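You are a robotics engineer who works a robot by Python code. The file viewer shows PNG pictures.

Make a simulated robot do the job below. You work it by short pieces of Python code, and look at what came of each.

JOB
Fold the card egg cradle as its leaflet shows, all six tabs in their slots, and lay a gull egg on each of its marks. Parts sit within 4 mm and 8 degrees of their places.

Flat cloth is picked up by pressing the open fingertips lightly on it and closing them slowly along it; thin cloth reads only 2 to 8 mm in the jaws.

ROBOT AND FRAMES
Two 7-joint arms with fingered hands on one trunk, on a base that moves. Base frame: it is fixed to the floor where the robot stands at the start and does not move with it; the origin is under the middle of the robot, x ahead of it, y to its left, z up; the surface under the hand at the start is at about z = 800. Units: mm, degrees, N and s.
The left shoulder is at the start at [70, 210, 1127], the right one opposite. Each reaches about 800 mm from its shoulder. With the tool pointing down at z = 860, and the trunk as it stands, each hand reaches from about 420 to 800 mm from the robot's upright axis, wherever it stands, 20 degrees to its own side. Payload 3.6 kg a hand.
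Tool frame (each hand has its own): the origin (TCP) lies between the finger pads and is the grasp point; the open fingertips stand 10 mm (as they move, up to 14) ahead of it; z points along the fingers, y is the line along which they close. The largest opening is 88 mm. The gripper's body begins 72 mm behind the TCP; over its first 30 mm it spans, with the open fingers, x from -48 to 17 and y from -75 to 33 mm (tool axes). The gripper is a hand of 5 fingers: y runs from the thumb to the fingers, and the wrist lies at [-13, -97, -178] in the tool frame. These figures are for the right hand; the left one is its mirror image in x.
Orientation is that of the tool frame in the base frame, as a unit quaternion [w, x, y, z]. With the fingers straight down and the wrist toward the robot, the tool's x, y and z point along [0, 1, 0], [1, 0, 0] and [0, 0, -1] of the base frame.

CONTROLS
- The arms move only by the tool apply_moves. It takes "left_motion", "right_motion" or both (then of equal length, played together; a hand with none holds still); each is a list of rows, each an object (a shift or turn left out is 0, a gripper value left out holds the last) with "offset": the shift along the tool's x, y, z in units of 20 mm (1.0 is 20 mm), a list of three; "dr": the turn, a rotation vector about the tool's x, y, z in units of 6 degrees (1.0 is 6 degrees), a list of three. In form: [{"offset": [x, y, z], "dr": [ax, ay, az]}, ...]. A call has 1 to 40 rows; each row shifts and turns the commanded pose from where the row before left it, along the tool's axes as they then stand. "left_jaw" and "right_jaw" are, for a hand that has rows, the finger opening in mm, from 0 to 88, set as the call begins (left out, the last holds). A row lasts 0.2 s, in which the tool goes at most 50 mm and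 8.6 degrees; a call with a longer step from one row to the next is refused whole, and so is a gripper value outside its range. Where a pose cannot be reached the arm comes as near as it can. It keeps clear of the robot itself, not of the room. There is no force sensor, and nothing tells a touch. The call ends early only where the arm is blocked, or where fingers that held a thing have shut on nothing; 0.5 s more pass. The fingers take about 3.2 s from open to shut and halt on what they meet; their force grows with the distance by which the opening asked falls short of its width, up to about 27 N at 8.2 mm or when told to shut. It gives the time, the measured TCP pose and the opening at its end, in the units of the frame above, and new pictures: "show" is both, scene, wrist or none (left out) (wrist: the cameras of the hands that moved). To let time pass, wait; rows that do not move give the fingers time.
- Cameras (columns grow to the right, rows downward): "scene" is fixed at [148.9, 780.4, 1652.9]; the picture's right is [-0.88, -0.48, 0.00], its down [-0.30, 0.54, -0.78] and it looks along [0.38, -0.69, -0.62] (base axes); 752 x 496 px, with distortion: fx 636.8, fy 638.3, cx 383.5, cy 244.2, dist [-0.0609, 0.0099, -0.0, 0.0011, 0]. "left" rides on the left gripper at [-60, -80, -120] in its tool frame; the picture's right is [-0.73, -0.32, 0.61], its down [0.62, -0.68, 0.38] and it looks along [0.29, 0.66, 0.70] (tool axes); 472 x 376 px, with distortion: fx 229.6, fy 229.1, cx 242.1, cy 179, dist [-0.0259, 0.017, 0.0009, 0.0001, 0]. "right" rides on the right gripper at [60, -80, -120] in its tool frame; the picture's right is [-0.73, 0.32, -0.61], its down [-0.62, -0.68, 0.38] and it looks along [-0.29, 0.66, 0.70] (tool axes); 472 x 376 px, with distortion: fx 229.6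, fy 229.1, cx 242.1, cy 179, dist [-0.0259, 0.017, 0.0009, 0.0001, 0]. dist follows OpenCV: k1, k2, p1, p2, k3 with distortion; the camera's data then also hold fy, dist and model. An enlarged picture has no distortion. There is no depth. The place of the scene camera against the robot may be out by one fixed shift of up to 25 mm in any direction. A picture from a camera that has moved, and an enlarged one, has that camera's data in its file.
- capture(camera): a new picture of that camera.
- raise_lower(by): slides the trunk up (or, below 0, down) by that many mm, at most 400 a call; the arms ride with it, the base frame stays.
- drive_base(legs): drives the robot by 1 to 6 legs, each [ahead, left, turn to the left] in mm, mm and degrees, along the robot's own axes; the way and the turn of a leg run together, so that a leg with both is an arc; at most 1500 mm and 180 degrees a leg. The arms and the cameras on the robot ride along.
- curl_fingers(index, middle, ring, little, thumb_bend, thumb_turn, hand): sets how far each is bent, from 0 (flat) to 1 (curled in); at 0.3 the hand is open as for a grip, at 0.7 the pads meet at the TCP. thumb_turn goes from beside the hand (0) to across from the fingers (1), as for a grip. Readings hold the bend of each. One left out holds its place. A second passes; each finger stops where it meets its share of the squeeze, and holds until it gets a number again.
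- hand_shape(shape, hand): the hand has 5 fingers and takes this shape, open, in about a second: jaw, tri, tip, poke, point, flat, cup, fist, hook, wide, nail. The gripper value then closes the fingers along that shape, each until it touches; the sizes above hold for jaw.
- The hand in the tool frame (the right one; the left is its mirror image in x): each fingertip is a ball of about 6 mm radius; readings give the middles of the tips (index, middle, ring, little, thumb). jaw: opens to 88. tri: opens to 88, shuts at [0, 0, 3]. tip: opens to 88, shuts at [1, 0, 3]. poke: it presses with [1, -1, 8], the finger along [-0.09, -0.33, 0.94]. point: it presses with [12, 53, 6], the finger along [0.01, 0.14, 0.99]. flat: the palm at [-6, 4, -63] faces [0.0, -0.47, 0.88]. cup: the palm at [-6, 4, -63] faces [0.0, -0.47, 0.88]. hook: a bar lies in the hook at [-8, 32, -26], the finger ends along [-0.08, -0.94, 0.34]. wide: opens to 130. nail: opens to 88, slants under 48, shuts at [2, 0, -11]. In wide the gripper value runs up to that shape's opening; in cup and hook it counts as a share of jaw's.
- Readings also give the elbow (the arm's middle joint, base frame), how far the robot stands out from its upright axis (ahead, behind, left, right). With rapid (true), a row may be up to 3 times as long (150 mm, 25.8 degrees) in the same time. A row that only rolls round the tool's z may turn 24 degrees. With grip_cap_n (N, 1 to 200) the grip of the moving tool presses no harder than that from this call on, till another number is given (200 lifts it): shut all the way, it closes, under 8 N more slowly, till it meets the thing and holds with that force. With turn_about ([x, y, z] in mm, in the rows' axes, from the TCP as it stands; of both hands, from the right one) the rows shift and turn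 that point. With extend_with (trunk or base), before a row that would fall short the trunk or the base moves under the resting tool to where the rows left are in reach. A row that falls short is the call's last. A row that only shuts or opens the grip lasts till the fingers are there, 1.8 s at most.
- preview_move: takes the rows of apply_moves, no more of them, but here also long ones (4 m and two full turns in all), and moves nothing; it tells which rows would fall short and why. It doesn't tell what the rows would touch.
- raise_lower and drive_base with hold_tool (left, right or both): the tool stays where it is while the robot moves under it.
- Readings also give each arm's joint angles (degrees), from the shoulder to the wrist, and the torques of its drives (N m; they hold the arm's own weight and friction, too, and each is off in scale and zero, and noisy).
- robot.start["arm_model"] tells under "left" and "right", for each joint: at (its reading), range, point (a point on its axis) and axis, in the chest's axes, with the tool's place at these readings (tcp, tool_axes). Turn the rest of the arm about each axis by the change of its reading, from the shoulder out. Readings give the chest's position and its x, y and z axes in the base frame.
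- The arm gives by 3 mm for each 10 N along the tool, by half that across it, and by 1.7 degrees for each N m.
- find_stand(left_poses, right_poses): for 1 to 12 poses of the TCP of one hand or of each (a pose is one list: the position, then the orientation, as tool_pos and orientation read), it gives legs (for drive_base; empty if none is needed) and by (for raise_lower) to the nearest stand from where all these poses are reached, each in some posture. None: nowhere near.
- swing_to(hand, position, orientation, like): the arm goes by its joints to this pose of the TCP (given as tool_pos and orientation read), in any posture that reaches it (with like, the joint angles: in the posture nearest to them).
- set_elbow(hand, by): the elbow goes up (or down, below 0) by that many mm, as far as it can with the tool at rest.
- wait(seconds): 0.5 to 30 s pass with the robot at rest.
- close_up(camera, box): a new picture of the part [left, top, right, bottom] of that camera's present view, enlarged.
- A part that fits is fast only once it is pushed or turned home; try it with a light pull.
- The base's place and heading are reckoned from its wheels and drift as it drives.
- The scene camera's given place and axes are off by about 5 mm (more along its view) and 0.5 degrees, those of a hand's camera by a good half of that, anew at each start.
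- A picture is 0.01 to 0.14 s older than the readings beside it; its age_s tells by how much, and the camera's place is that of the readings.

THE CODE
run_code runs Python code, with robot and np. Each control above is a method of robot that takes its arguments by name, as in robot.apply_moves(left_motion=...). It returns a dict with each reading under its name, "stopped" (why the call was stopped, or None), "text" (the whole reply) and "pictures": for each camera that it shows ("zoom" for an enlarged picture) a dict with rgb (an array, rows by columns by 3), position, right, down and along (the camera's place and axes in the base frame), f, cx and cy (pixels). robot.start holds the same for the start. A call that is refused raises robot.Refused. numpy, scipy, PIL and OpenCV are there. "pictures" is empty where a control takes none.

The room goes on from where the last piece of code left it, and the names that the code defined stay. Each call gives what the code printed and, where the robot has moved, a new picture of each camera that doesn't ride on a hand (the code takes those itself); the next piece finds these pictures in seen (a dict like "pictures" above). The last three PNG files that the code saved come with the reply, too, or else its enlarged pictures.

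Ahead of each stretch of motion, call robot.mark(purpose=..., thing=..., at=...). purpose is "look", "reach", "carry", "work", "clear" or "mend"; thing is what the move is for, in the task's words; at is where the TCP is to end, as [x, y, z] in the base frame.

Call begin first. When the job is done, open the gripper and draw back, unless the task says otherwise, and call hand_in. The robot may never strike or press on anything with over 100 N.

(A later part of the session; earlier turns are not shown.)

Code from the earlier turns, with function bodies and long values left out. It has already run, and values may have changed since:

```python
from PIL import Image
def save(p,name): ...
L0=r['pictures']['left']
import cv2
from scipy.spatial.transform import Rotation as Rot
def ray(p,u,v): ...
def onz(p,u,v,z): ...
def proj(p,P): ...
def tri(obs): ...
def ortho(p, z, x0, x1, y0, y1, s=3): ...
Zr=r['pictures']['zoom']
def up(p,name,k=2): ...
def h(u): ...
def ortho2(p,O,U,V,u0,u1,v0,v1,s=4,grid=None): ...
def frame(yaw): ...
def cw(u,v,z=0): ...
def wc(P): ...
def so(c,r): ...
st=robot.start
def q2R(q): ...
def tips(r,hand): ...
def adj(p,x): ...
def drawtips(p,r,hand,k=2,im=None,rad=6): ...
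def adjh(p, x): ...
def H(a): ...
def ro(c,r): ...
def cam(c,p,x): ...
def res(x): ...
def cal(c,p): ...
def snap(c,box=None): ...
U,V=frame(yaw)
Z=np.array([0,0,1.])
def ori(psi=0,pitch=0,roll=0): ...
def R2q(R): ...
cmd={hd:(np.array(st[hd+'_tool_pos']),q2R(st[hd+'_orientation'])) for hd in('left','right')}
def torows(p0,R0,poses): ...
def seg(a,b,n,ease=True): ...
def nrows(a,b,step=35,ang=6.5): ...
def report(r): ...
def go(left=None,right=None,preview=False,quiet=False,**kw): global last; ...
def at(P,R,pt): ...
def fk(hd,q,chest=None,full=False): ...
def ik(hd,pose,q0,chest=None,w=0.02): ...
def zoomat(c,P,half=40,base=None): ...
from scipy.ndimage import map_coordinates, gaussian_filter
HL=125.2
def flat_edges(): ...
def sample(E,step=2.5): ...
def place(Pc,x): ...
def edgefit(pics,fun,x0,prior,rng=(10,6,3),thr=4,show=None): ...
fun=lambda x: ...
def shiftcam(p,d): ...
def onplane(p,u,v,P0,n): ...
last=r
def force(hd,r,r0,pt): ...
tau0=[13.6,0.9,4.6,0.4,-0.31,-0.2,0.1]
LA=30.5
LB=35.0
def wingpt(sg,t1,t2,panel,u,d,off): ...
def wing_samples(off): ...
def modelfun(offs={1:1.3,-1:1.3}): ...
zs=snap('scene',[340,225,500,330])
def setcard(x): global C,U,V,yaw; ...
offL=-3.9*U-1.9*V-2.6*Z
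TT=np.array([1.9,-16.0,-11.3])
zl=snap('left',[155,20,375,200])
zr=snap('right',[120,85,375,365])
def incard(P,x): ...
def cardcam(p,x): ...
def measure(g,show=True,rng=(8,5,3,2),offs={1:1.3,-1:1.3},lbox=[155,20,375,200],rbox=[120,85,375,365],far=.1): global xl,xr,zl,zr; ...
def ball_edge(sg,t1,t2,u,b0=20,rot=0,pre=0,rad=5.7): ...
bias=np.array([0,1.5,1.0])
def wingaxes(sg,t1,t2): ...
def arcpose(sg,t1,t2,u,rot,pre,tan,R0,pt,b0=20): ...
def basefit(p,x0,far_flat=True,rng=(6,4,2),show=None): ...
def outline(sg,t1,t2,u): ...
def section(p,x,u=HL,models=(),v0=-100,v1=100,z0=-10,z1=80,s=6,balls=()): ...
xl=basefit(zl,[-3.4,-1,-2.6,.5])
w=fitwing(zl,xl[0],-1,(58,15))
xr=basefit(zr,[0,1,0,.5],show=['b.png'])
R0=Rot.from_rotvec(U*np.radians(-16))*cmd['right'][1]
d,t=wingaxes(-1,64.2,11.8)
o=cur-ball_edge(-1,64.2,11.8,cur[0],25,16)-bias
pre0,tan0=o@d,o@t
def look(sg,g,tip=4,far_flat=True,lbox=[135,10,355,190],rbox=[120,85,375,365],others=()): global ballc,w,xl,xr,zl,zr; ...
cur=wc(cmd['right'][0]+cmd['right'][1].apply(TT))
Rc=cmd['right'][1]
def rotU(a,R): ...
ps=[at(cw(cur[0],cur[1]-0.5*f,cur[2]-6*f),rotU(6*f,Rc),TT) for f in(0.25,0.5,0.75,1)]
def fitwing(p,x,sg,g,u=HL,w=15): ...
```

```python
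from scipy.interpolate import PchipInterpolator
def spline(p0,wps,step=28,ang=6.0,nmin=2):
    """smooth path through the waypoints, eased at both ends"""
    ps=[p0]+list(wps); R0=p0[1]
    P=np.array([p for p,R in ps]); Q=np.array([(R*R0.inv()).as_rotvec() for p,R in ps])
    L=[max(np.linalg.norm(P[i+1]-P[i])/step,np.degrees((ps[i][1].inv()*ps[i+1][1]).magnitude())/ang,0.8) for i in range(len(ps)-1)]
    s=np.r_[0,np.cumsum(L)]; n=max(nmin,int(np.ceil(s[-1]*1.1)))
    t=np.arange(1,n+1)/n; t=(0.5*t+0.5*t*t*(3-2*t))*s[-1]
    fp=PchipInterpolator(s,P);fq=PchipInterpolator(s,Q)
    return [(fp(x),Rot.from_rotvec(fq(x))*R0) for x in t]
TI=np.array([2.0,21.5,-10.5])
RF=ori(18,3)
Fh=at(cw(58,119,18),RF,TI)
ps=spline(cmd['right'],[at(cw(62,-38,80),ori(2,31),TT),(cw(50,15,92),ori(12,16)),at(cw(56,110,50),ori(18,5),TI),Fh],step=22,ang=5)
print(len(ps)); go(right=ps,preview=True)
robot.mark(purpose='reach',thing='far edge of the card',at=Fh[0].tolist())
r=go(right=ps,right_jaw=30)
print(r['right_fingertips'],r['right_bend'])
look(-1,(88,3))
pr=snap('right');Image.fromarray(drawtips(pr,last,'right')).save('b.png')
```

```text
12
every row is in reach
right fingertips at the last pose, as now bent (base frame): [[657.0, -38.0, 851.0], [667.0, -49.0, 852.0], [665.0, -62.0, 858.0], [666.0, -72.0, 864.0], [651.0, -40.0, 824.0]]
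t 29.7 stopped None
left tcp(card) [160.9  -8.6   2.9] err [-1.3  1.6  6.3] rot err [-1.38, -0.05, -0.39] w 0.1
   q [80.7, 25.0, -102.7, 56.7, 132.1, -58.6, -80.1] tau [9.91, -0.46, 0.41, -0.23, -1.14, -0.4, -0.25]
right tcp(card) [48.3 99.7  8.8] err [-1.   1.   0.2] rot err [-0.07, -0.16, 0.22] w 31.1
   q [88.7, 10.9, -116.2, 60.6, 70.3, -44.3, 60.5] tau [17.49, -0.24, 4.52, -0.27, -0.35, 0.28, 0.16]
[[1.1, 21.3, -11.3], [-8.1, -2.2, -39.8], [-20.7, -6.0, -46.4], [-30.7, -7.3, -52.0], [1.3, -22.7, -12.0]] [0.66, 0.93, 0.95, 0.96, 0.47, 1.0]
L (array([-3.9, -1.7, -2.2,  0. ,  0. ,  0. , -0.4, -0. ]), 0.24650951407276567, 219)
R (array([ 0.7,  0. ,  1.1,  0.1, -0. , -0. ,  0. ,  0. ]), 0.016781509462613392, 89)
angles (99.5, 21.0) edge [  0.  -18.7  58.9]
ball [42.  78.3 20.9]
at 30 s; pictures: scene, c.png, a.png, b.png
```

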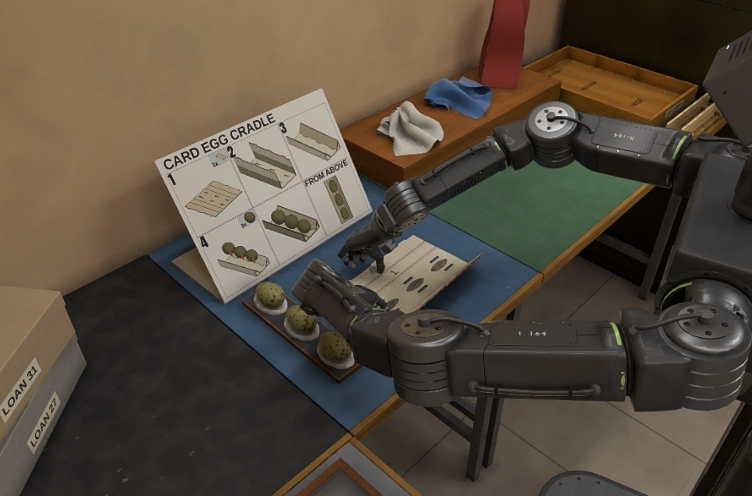

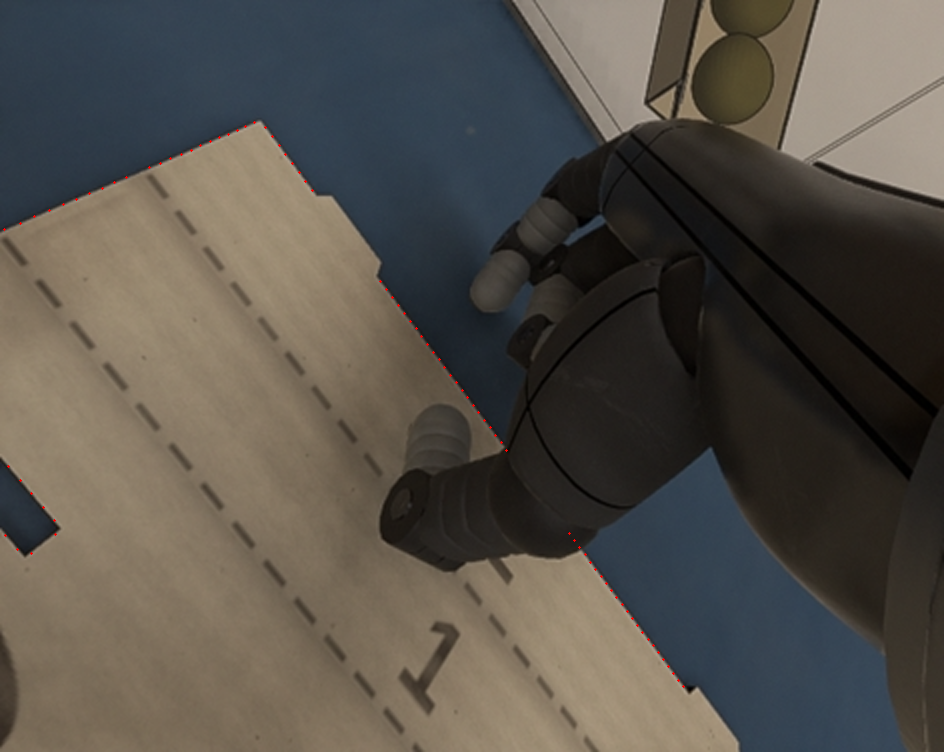

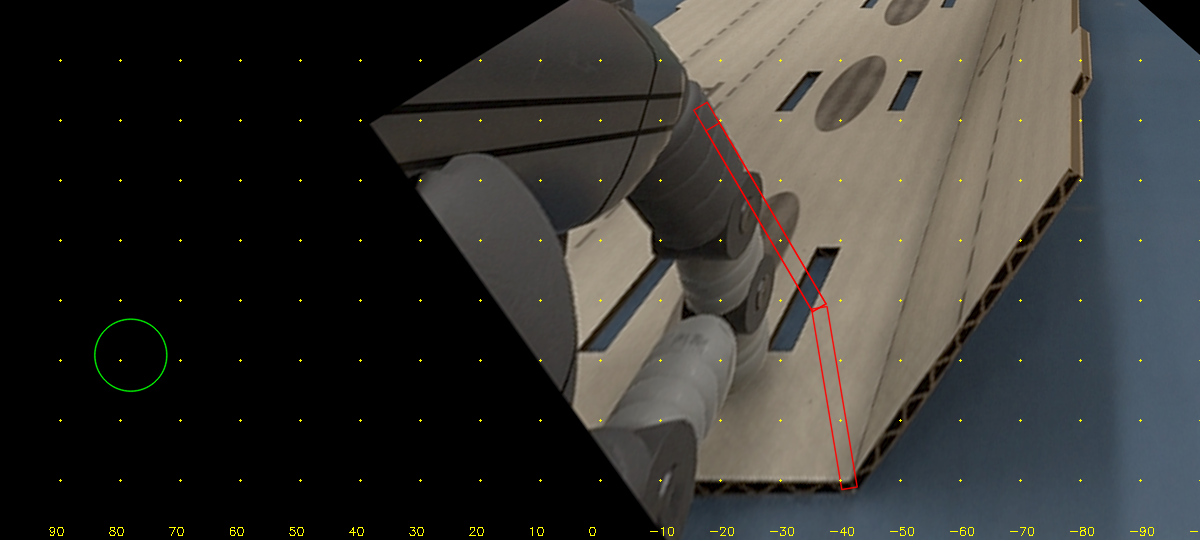

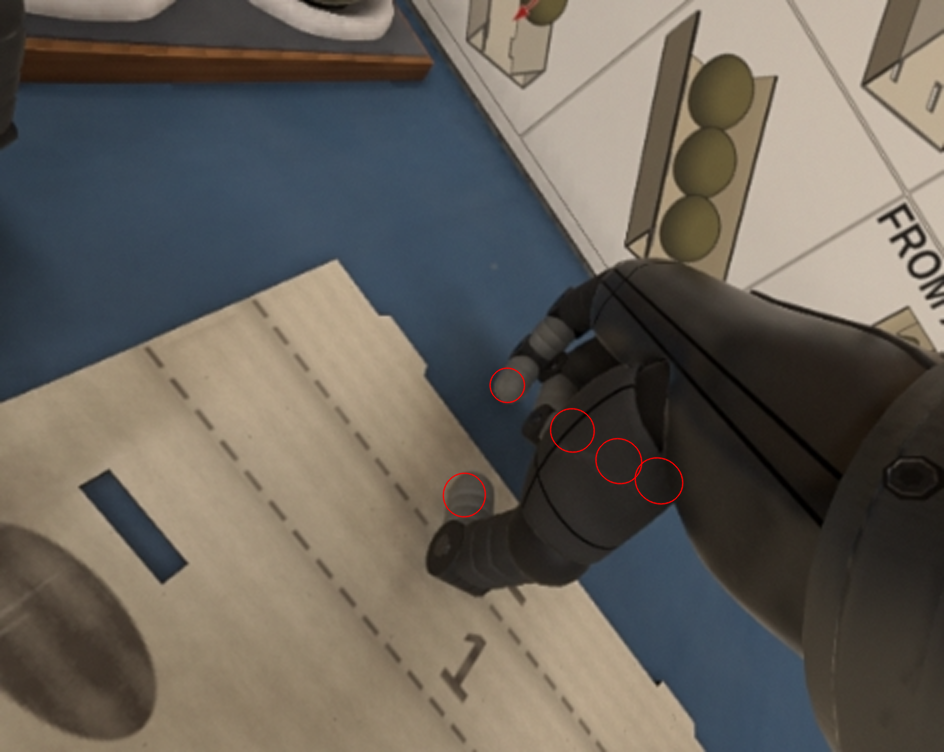

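```python
print(fitwing(zl,xl[0],-1,(54,0)))
TI=np.array([1.5,21.3,-11.0]); RF=ori(18,4.5)
pp=[(60,118,13),(60,117,7.5),(60,116,3.6),(60,114,2.9),(60,111,2.9),(60,108.3,2.9)]
r=go(right=[at(cw(*p),RF,TI) for p in pp])
tau1=[16.9,-0.2,4.4,0.0,-0.3,0.25,0.15]
print(r['right_fingertips'][0],r['right_fingertips'][4],force('right',last,tau1,TI))
def lookfar(g,rng=(6,4,2),rbox=[30,110,290,340]):
    global zr,xr,zs,xs,zl,xl
    mf=modelfun({1:1.3})
    zr=snap('right',rbox); xr=edgefit([zr],mf,[0.5,0,0.8,0,0,0,*g],[3,3,2,1,.1,.1,20,20],rng=rng,show=['a.png']);print('R',xr)
    zs=snap('scene',[340,205,490,325]); xs=edgefit([zs],mf,[-0.5,0.5,-0.4,0,0,0,*g],[5,5,.1,5,.1,.1,20,20],rng=rng);print('S',xs)
    zl=snap('left',[135,10,355,190]); xl=edgefit([zl],mf,[-3.9,-1.7,-2.2,0,0,0,*g],[5,5,3,5,.1,.1,20,20],rng=rng,show=['b.png']);print('L',xl)
    print('index',incard(tips(last,'right')[0],xr[0]))
    up(zoomat('right',tips(last,'right')[0],32),'c.png')
lookfar((0.5,1))
```

```text
(52.75, 3.5)
t 31.5 stopped None
left tcp(card) [160.9  -8.6   3.1] err [-1.3  1.6  6.5] rot err [-1.38, -0.05, -0.39] w 0.1
   q [80.7, 24.9, -102.6, 56.5, 132.2, -58.7, -80.2] tau [9.64, 0.15, 0.14, 0.03, -1.21, -0.19, -0.24]
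right tcp(card) [51.1 88.  -5.6] err [-0.6  0.3  0.8] rot err [-0.1, -0.25, 0.14] w 31.7
   q [88.0, 9.7, -117.7, 60.6, 71.0, -44.2, 61.6] tau [16.28, -0.14, 4.26, 0.81, -0.01, 0.03, 0.09]
[0.3, 21.6, -10.4] [1.3, -22.7, -12.0] [-1.7 -3.4  1. ]
R (array([ 0.3,  0.8,  0.6,  0. ,  0. , -0. , -0. ,  0.6]), 0.03278222718184734, 82)
S (array([-0.8,  0.1, -0.4,  0.1, -0. ,  0. ,  0.3, -0.9]), 0.21194826605021963, 199)
L (array([-4. , -1.8, -2.3, -0. , -0. ,  0. , -0.4, -0.2]), 0.24285322971284903, 217)
index [ 57.9 108.4   2.5]
at 32 s; pictures: scene, a.png, b.png, c.png
```

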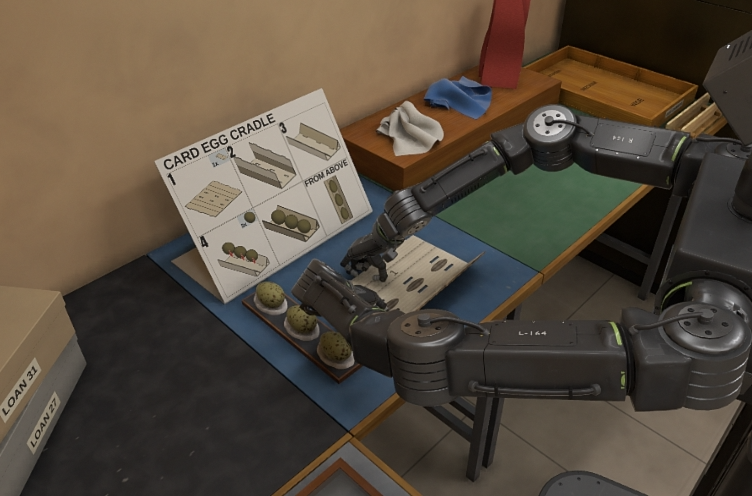

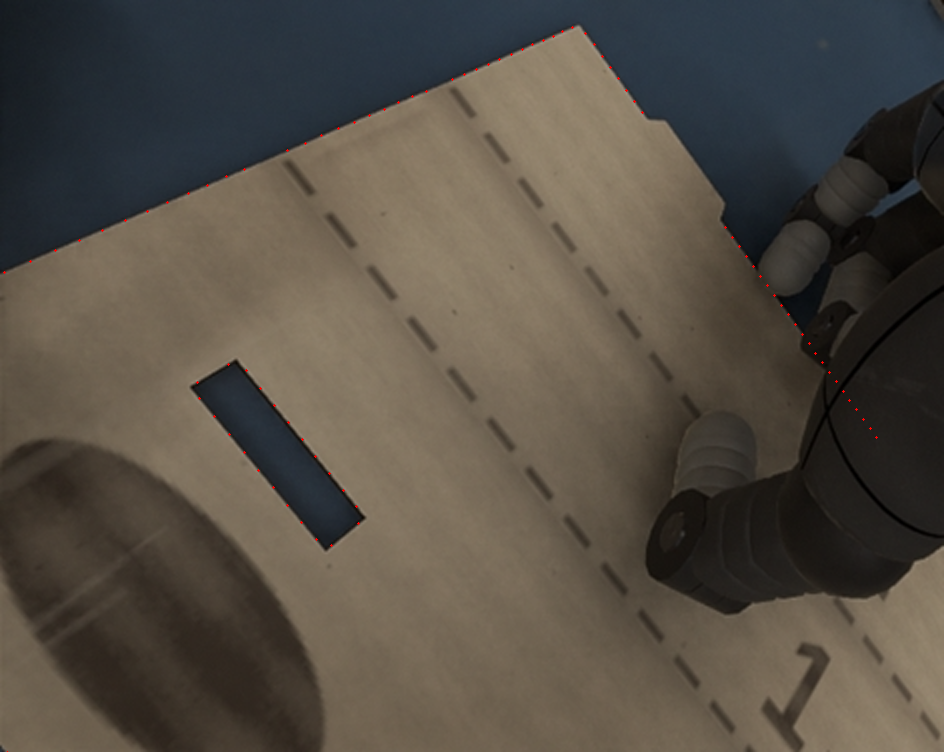

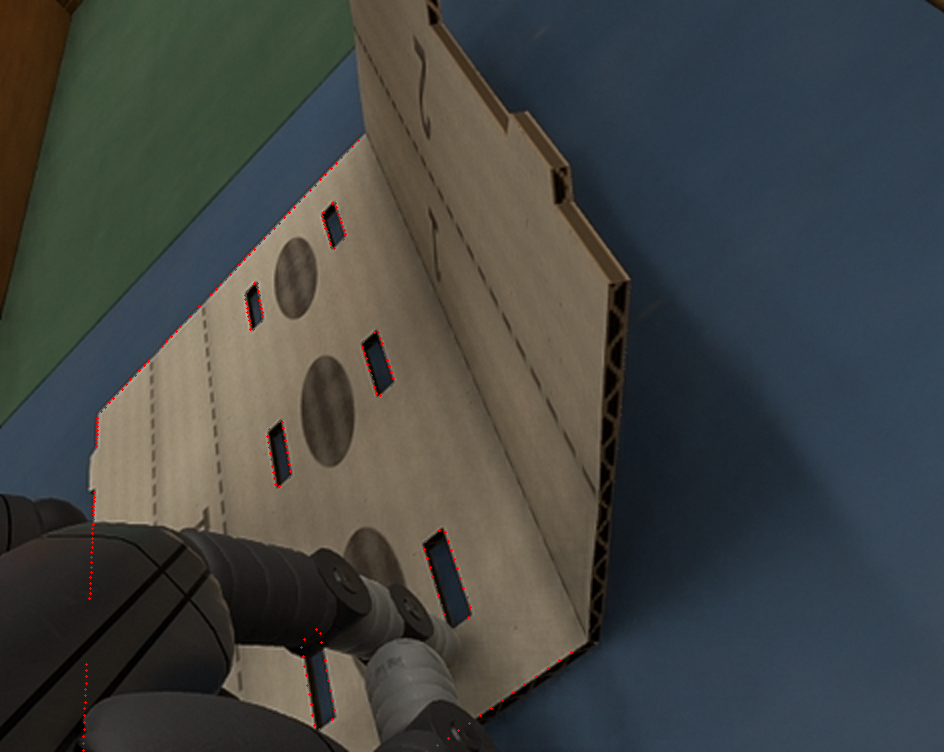

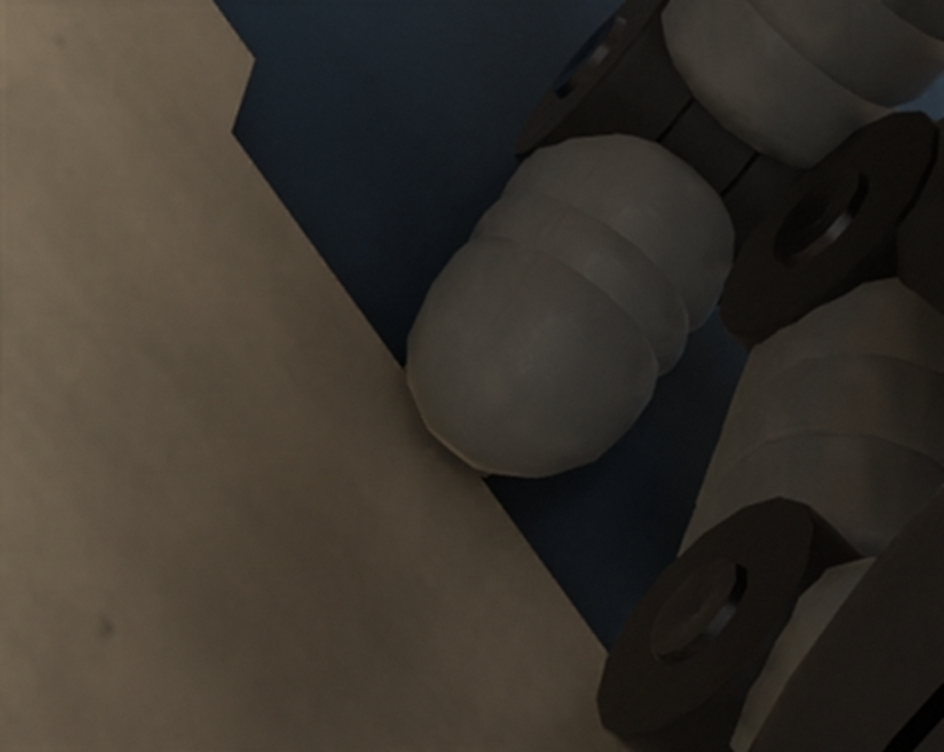

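```python
za=zoomat('right',tips(last,'right')[0],32); Image.fromarray(drawtips(za,last,'right')).save('a.png')
zb=zoomat('scene',tips(last,'right')[0],30); im=np.clip(255*(zb['rgb']/255.)**0.6,0,255).astype(np.uint8); Image.fromarray(drawtips(zb,last,'right',1,im)).save('b.png')
zc=zoomat('right',tips(last,'right')[4],45); Image.fromarray(drawtips(zc,last,'right')).save('c.png')
print(incard(tips(last,'right')[4],xr[0]))
```

```text
[45.4 66.2  7.5]
at 32 s; pictures: a.png, b.png, c.png
```

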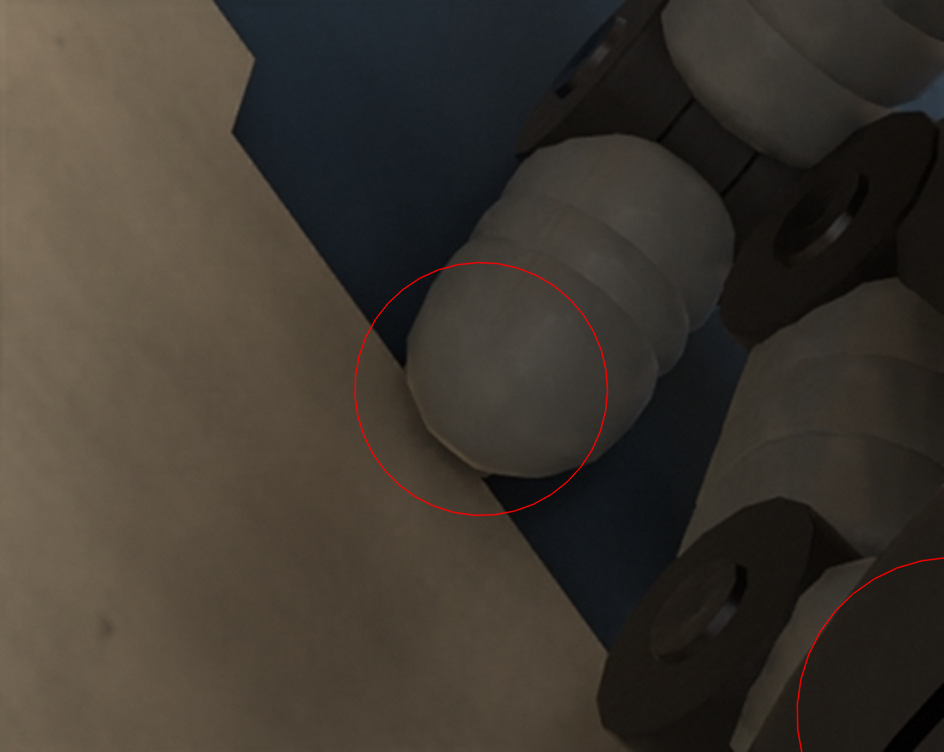

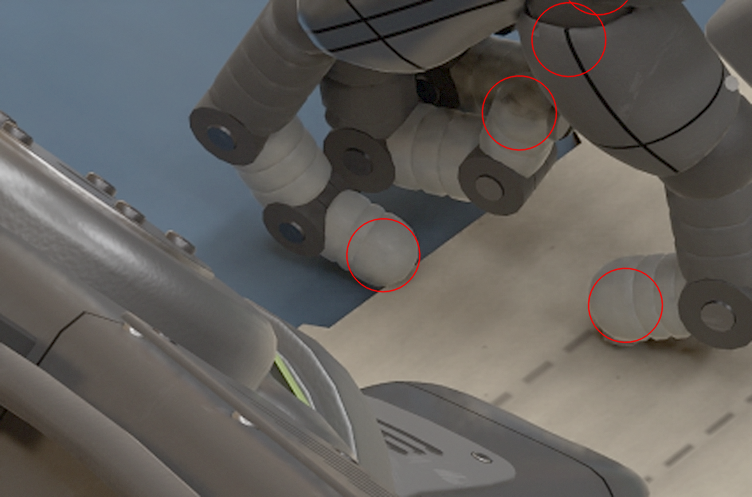

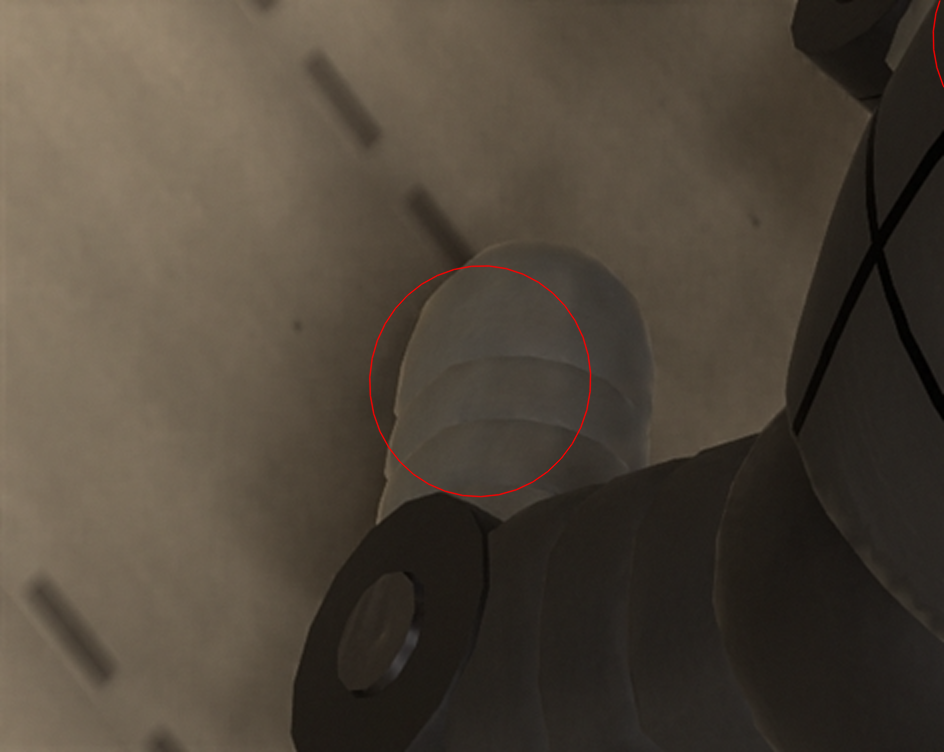

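```python
def camR(p): return np.stack([p['right'],p['down'],p['along']],1)
HE={}
for hd,p0 in(('left',L0),('right',R0 if isinstance(R0,dict) else Zr)):
    q=cal(hd,p0);Rt=q2R(st[hd+'_orientation']).as_matrix()
    HE[hd]=(Rt.T@(q['position']-np.array(st[hd+'_tool_pos'])),Rt.T@camR(q)); print(HE[hd][0],Rt.T@(p0['position']-np.array(st[hd+'_tool_pos'])))
def toolfrom(hd,p):
    Rt=camR(p)@HE[hd][1].T; return p['position']-Rt@HE[hd][0],Rt
def tipsp(hd,p,r=None):
    P,Rt=toolfrom(hd,p); return P+np.array((r or last)[hd+'_fingertips'])@Rt.T
print(incard(tipsp('right',zr),xr[0])[[0,4]], proj(za,tipsp('right',za)[0])*2, toolfrom('right',zr)[0]-np.array(last['right_tool_pos']))
print(tri([(cardcam(za,xr[0]),*H((530,355))),(cardcam(zb,xs[0]),382,253)]))
print(tri([(cardcam(zc,xr[0]),*H((530,360))),(cardcam(zb,xs[0]),629,296)]))
```

```text
[ -61.4  -78.7 -120.1] [ -59.2  -82.  -120.4]
[  60.2  -79.9 -119.8] [  59.8  -80.1 -119.3]
[[ 57.7 109.4   4.2]
 [ 45.1  67.2   9.2]] [[517.5 370.8]] [ 0.9 -0.5  1.7]
(array([ 57.7, 111. ,   2.8]), [0.626483682000464, 0.6264836820003539])
(array([44.2, 68.5,  8.3]), [0.30673947484853153, 0.3067394748485344])
at 32 s; pictures: none, as the robot has not moved
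```

```python
robot.mark(purpose='work',thing='far side of the card: fold it up along crease 1',at=cw(50,-15,45).tolist())
pp=[(60,107.6,1.9),(60,106.8,2.2),(60,106.6,4.8),(60,106.4,7.8)]
r=go(right=[at(cw(*p),RF,TI) for p in pp])
print(r['right_fingertips'][0],r['right_fingertips'][4],force('right',last,tau1,TI))
lookfar((2.5,1.5))
print(incard(tipsp('right',zr),xr[0])[[0,4]])
```

```text
t 32.8 stopped None
left tcp(card) [159.3 -10.1   1.9] err [-3.   0.1  5.3] rot err [-1.5, -0.28, -0.16] w 80.5
   q [80.7, 24.9, -102.6, 56.6, 132.2, -58.7, -80.2] tau [10.5, 0.85, 0.37, -0.5, -1.25, 0.01, -0.23]
right tcp(card) [48.9 85.8 -0.4] err [-2.8 -0.   1.1] rot err [-0.09, -0.41, 0.14] w 30.9
   q [88.6, 10.5, -117.6, 62.1, 70.6, -44.8, 62.3] tau [17.05, -1.25, 5.22, 0.82, 0.15, 0.22, 0.08]
[0.3, 21.6, -10.4] [1.3, -22.7, -12.0] [ 0.3 -3.   1.9]
R (array([ 0.1, -2.5, -0. , -1. ,  0. ,  0. ,  1.6,  0.8]), 0.04456006312882002, 86)
S (array([-1.2,  3.6, -0.4, -0.9, -0. , -0. ,  2.1,  2.2]), 0.22429101751757008, 156)
L (array([-1.4, -2.1, -0.9,  1. ,  0. , -0. ,  3.2,  1. ]), 0.4592225522818084, 162)
index [ 58.  108.5   8.3]
[[ 57.8 109.4   8. ]
 [ 44.6  67.4  13.1]]
at 33 s; pictures: scene, a.png, b.png, c.png
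```

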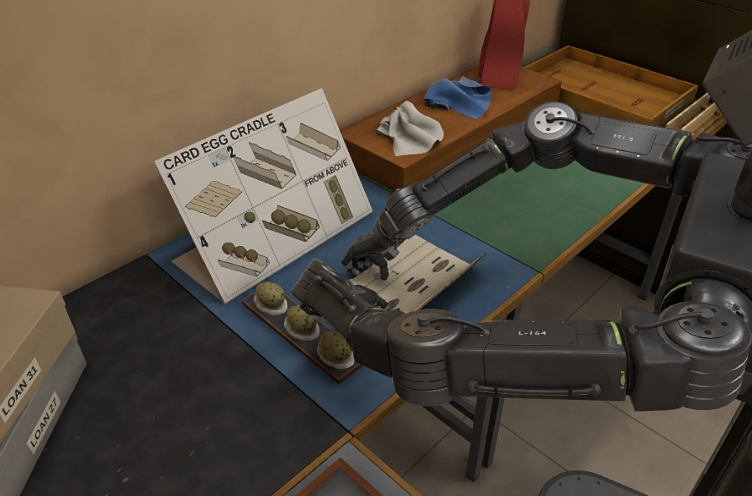

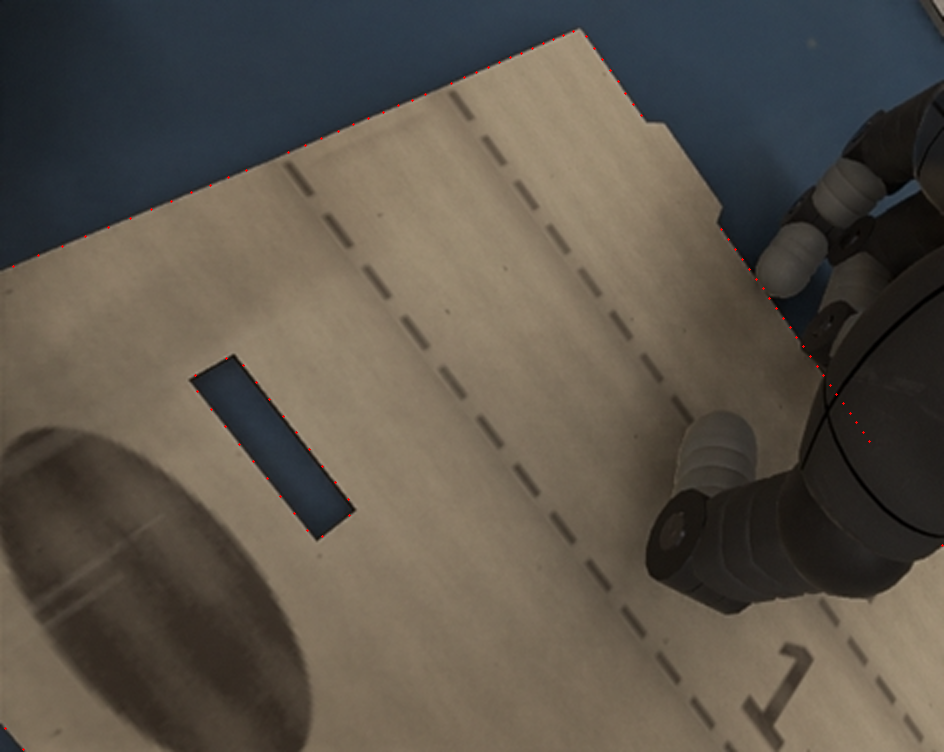

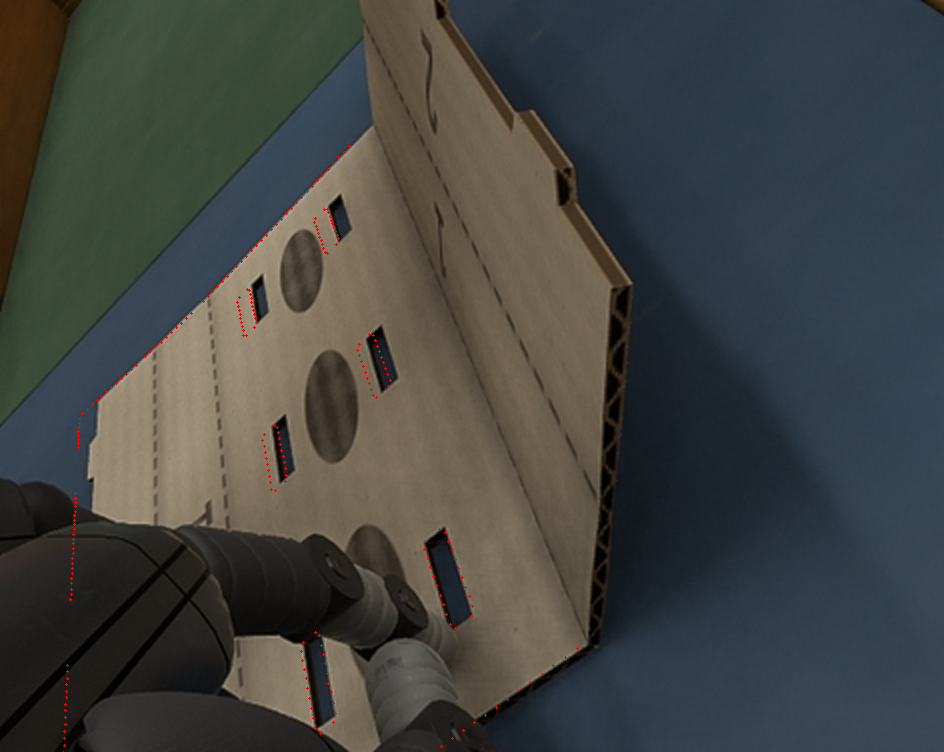

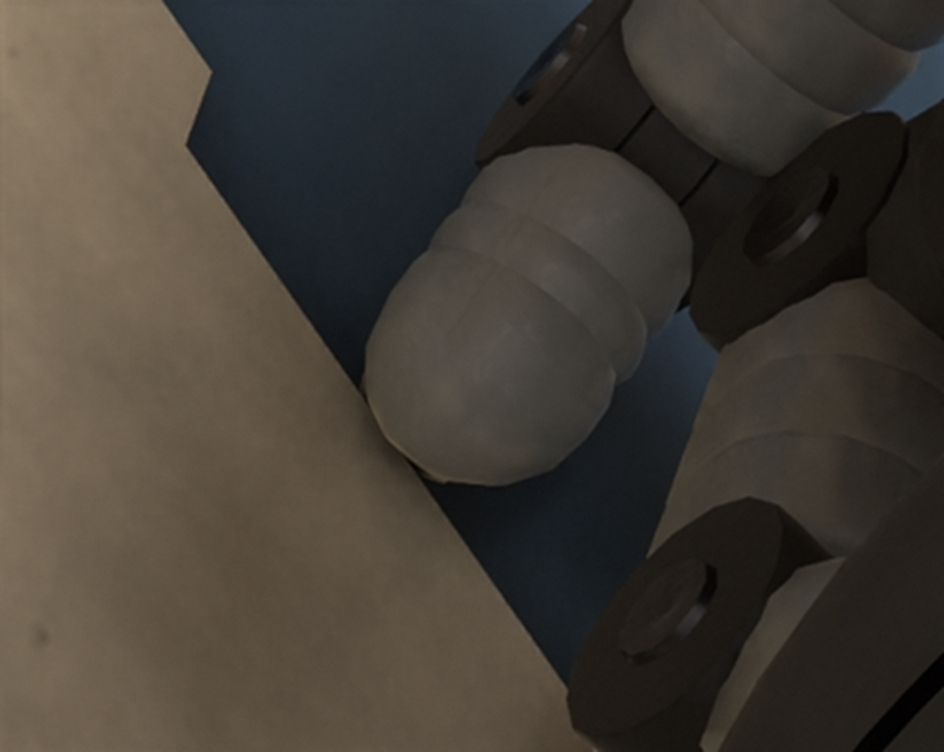

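```python
setcard([-0.2,-2.7,0,-1.0])
RF=cmd['right'][1]; print(wc(cmd['right'][0]+RF.apply(TI)))
pp=[(62,111.5,7.5),(66,113.5,4.5),(67,113,2.4),(67,110.5,2.2),(67,108.4,2.4)]
robot.mark(purpose='mend',thing='far edge of the card (creeping off the nail)',at=at(cw(*pp[-1]),RF,TI)[0].tolist())
r=go(right=[at(cw(*p),RF,TI) for p in pp])
print(r['right_fingertips'][0],r['right_fingertips'][4],force('right',last,tau1,TI))
lookfar((1.2,0.8))
print(incard(tipsp('right',zr),xr[0])[[0,4]])
```

```text
[ 62.1 108.    7.8]
t 34.3 stopped None
left tcp(card) [159.7 -10.5   2.2] err [-2.6 -0.1  5.6] rot err [-1.5, -0.28, -0.16] w 0.0
   q [80.6, 24.9, -102.6, 56.5, 132.2, -58.8, -80.3] tau [10.09, 0.01, 0.43, -0.48, -1.25, 0.16, -0.24]
right tcp(card) [56.1 87.1 -3.9] err [-2.3 -0.9  3. ] rot err [-0.19, -0.17, 0.13] w 31.7
   q [87.7, 9.4, -117.2, 60.5, 70.5, -44.7, 62.0] tau [15.21, -1.55, 3.88, 1.7, 0.26, 0.14, 0.03]
[0.3, 21.6, -10.4] [1.3, -22.7, -12.0] [-0.3 -4.5 -0.7]
R (array([ 0.7, -0.5, -0.4, -0.2,  0. , -0. , -0.3,  0.8]), 0.005331829648171596, 83)
S (array([-0.9, -0.2, -0.4, -0.1, -0. , -0. ,  0.5, -1.3]), 0.2352915029150941, 206)
L (array([-2.8, -2.8, -1.6, -0.2, -0. , -0. , -0.4, -0.4]), 0.23210575088299476, 219)
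index [ 63.3 108.4   5.3]
[[ 64.  109.5   4.5]
 [ 50.5  67.6   9.5]]
at 34 s; pictures: scene, a.png, b.png, c.png
```

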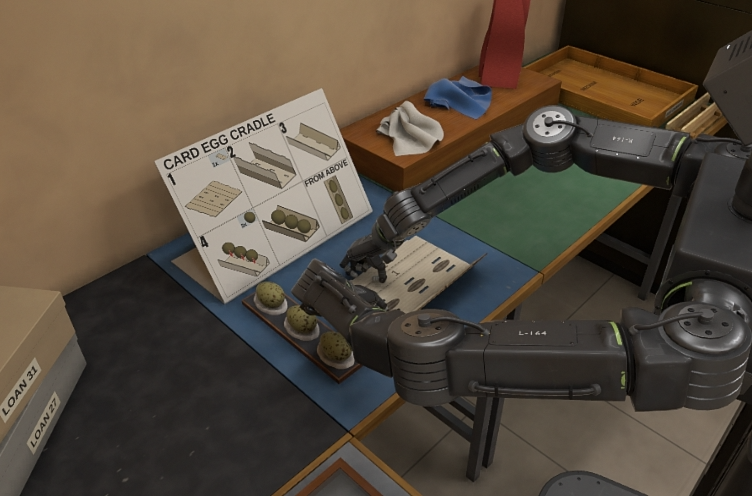

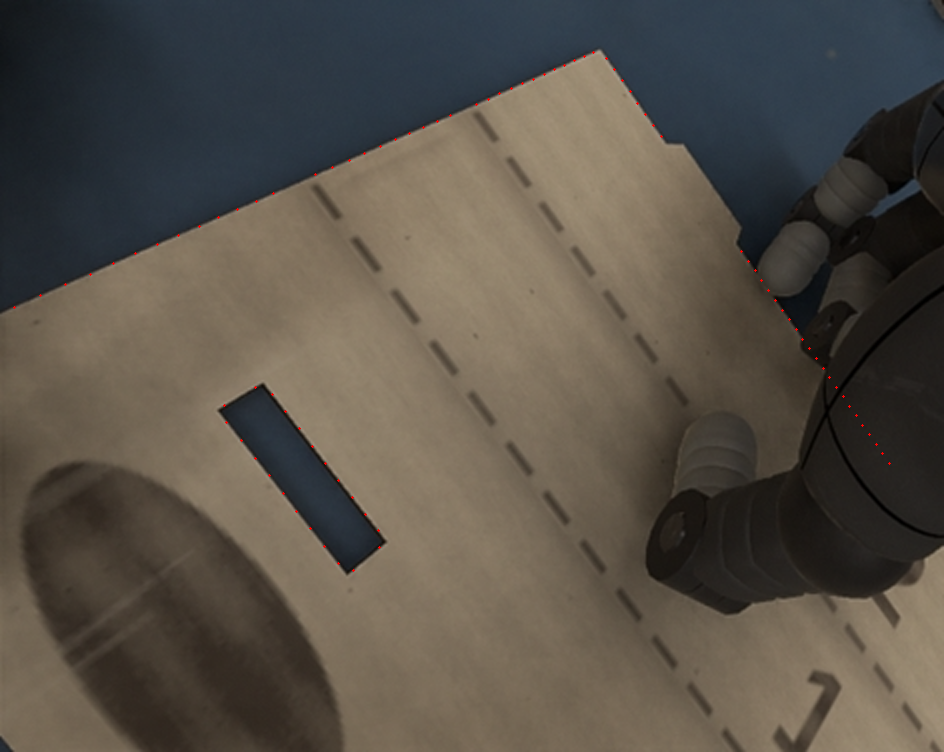

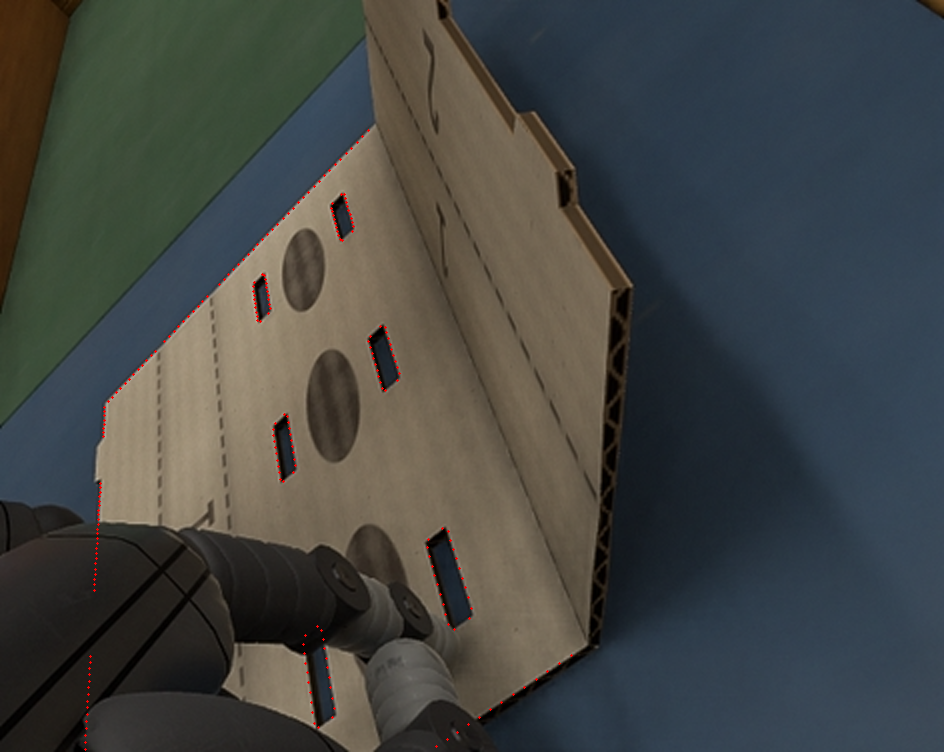

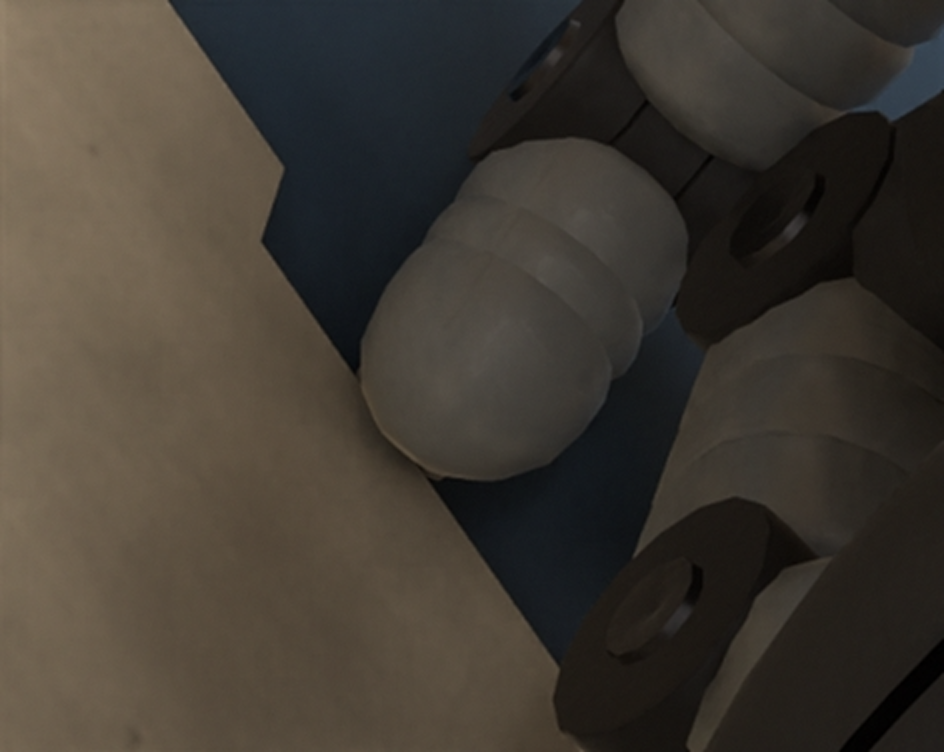

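```python
zb=zoomat('scene',tips(last,'right')[0]+5*V,16); im=np.clip(255*(zb['rgb']/255.)**0.6*1.3,0,255).astype(np.uint8); Image.fromarray(im).save('a.png')
za=zoomat('right',tips(last,'right')[0],25); im=np.clip(255*(za['rgb']/255.)**0.6*1.3,0,255).astype(np.uint8); Image.fromarray(cv2.resize(im,None,fx=2,fy=2,interpolation=cv2.INTER_CUBIC)).save('b.png')
zd=zoomat('scene',tips(last,'left')[0]-offL,25); im=np.clip(255*(zd['rgb']/255.)**0.6*1.3,0,255).astype(np.uint8); Image.fromarray(im).save('c.png')
```

```text
at 34 s; pictures: a.png, b.png, c.png
```

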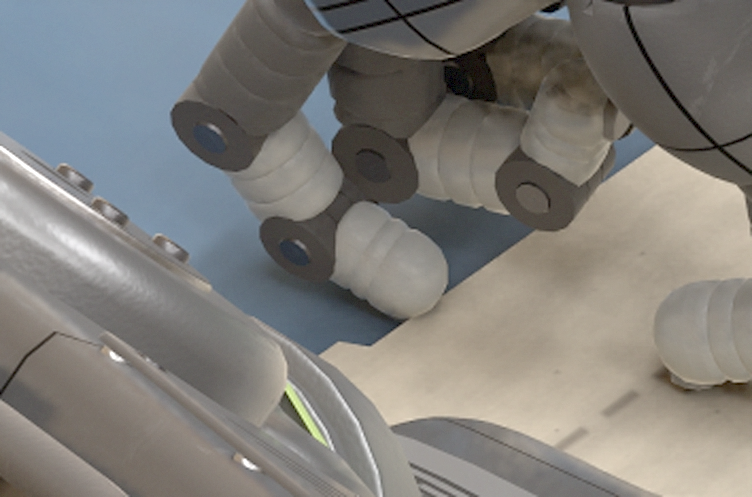

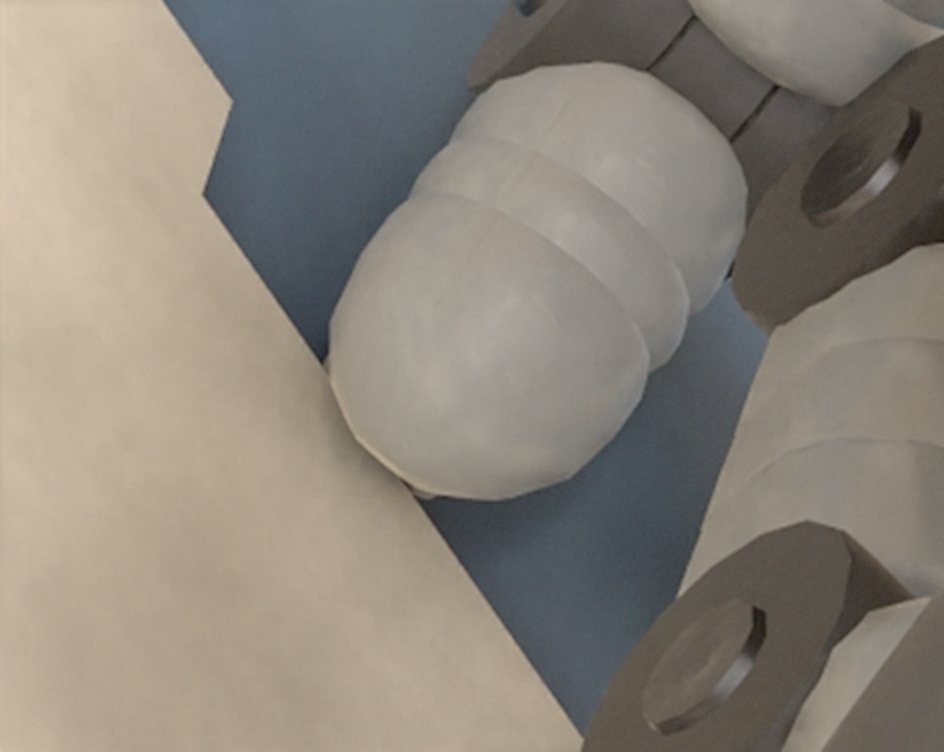

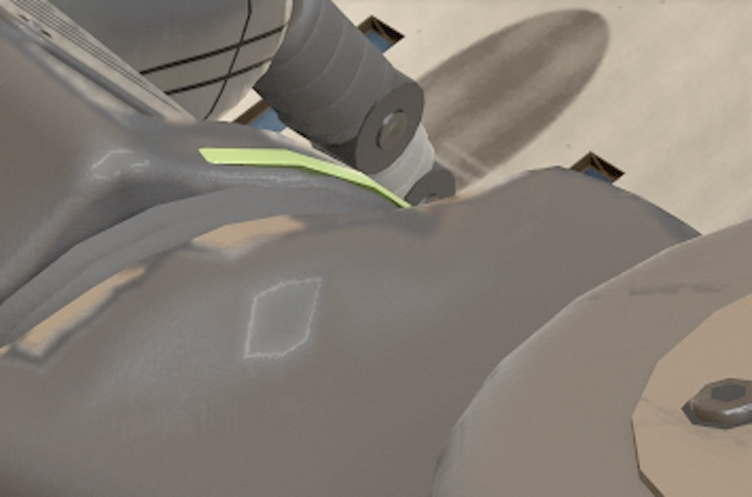

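```python
Pt,Rt=toolfrom('right',zr)
cs=cardcam(zb,xs[0]); O=incard(Pt,xr[0]); Rc=np.stack([incard(Pt+Rt[:,i],xr[0])-O for i in range(3)],1)
for nm,uv,xx in(('DIP',(293,252),8.5),('PIP',(210,138),10.5),('ball',(404,273),1),('midDIP',(532,199),-1),('midPIP',(372,165),0.5),('thumb',(699,325),1.3)):
    P=onplane(cs,*uv,O+Rc@[xx,0,0],Rc[:,0]);print(nm,P,Rc.T@(P-O))
print(tri([(cardcam(za,xr[0]),*H((490,342))),(cs,404,273)]))
print(tri([(cardcam(za,xr[0]),*H((700,662))),(cs,532,199)]))
print(tri([(cardcam(za,xr[0]),*H((857,160))),(cs,372,165)]))
```

```text
DIP [ 76.1 119.5  10. ] [  8.5  34.5 -17. ]
PIP [ 81.5 128.9  28.3] [ 10.5  43.7 -36. ]
ball [ 64.8 109.8   4.6] [  1.   22.1 -10.6]
midDIP [56.9 92.9 22.5] [ -1.    2.2 -27. ]
midPIP [ 65.8 114.1  22. ] [  0.5  25.2 -28.3]
thumb [50.8 68.2 10.6] [  1.3 -22.1 -13.1]
(array([ 64. , 110.8,   4. ]), [0.31372561611947053, 0.3137256161194979])
(array([55.6, 94.3, 21.2]), [0.31273105292481335, 0.31273105292485925])
(array([ 63. , 117.1,  18.8]), [0.15970137808567456, 0.15970137808568768])
at 34 s; pictures: none, as the robot has not moved
```

```python
print(last['left_fingertips'][0],last['left_bend'])
robot.mark(purpose='work',thing='far side of the card: fold it up along crease 1',at=cw(50,-15,45).tolist())
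L0_=cmd['left']
Ls=[(L0_[0]-d*Z,L0_[1]) for d in(2,4,4,4)]
pp=[(67,108.2,1.6),(67,107.8,1.0),(67,106.8,1.0),(67,106.0,1.5)]
r=go(left=Ls,right=[at(cw(*p),RF,TI) for p in pp])
print(r['left_fingertips'][0],r['right_fingertips'][0],force('right',last,tau1,TI))
lookfar((0.3,0.3))
print(incard(tipsp('right',zr),xr[0])[[0,4]])
```

```text
[-12.0, 51.8, 0.2] [0.29, 1.0, 1.0, 1.0, 0.98, 0.87]
t 35.4 stopped None
left tcp(card) [159.9  -8.8   1.6] err [-2.3  1.6  9. ] rot err [-1.96, -0.26, -0.16] w 0.0
   q [80.1, 24.8, -102.1, 55.8, 132.6, -59.3, -81.1] tau [7.32, -0.32, -0.84, -0.24, -1.67, 0.25, -0.31]
right tcp(card) [56.1 86.6 -4.4] err [-2.3  1.   3.4] rot err [-0.26, -0.25, 0.3] w 32.5
   q [87.7, 9.4, -117.2, 60.6, 70.1, -44.7, 62.4] tau [13.61, -3.31, 4.17, 3.28, 0.68, 0.23, 0.02]
[-12.3, 53.2, -0.3] [1.1, 23.3, -11.3] [ 1.2 -7.6 -1.8]
R (array([-0.1,  0.9, -0.3, -0.1, -0. , -0. ,  0.1,  0.4]), 0.013036476993318905, 82)
S (array([-1. , -0.2, -0.4, -0.1,  0. ,  0. ,  0.5, -1.4]), 0.21322569172330363, 209)
L (array([-2.8, -3.1, -1.7, -0.2,  0. ,  0. , -0.5, -0.2]), 0.24286200040868813, 220)
index [ 65.2 108.    5.4]
[[ 65.2 110.4   5. ]
 [ 50.6  67.    9.1]]
at 35 s; pictures: scene, a.png, b.png, c.png
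```

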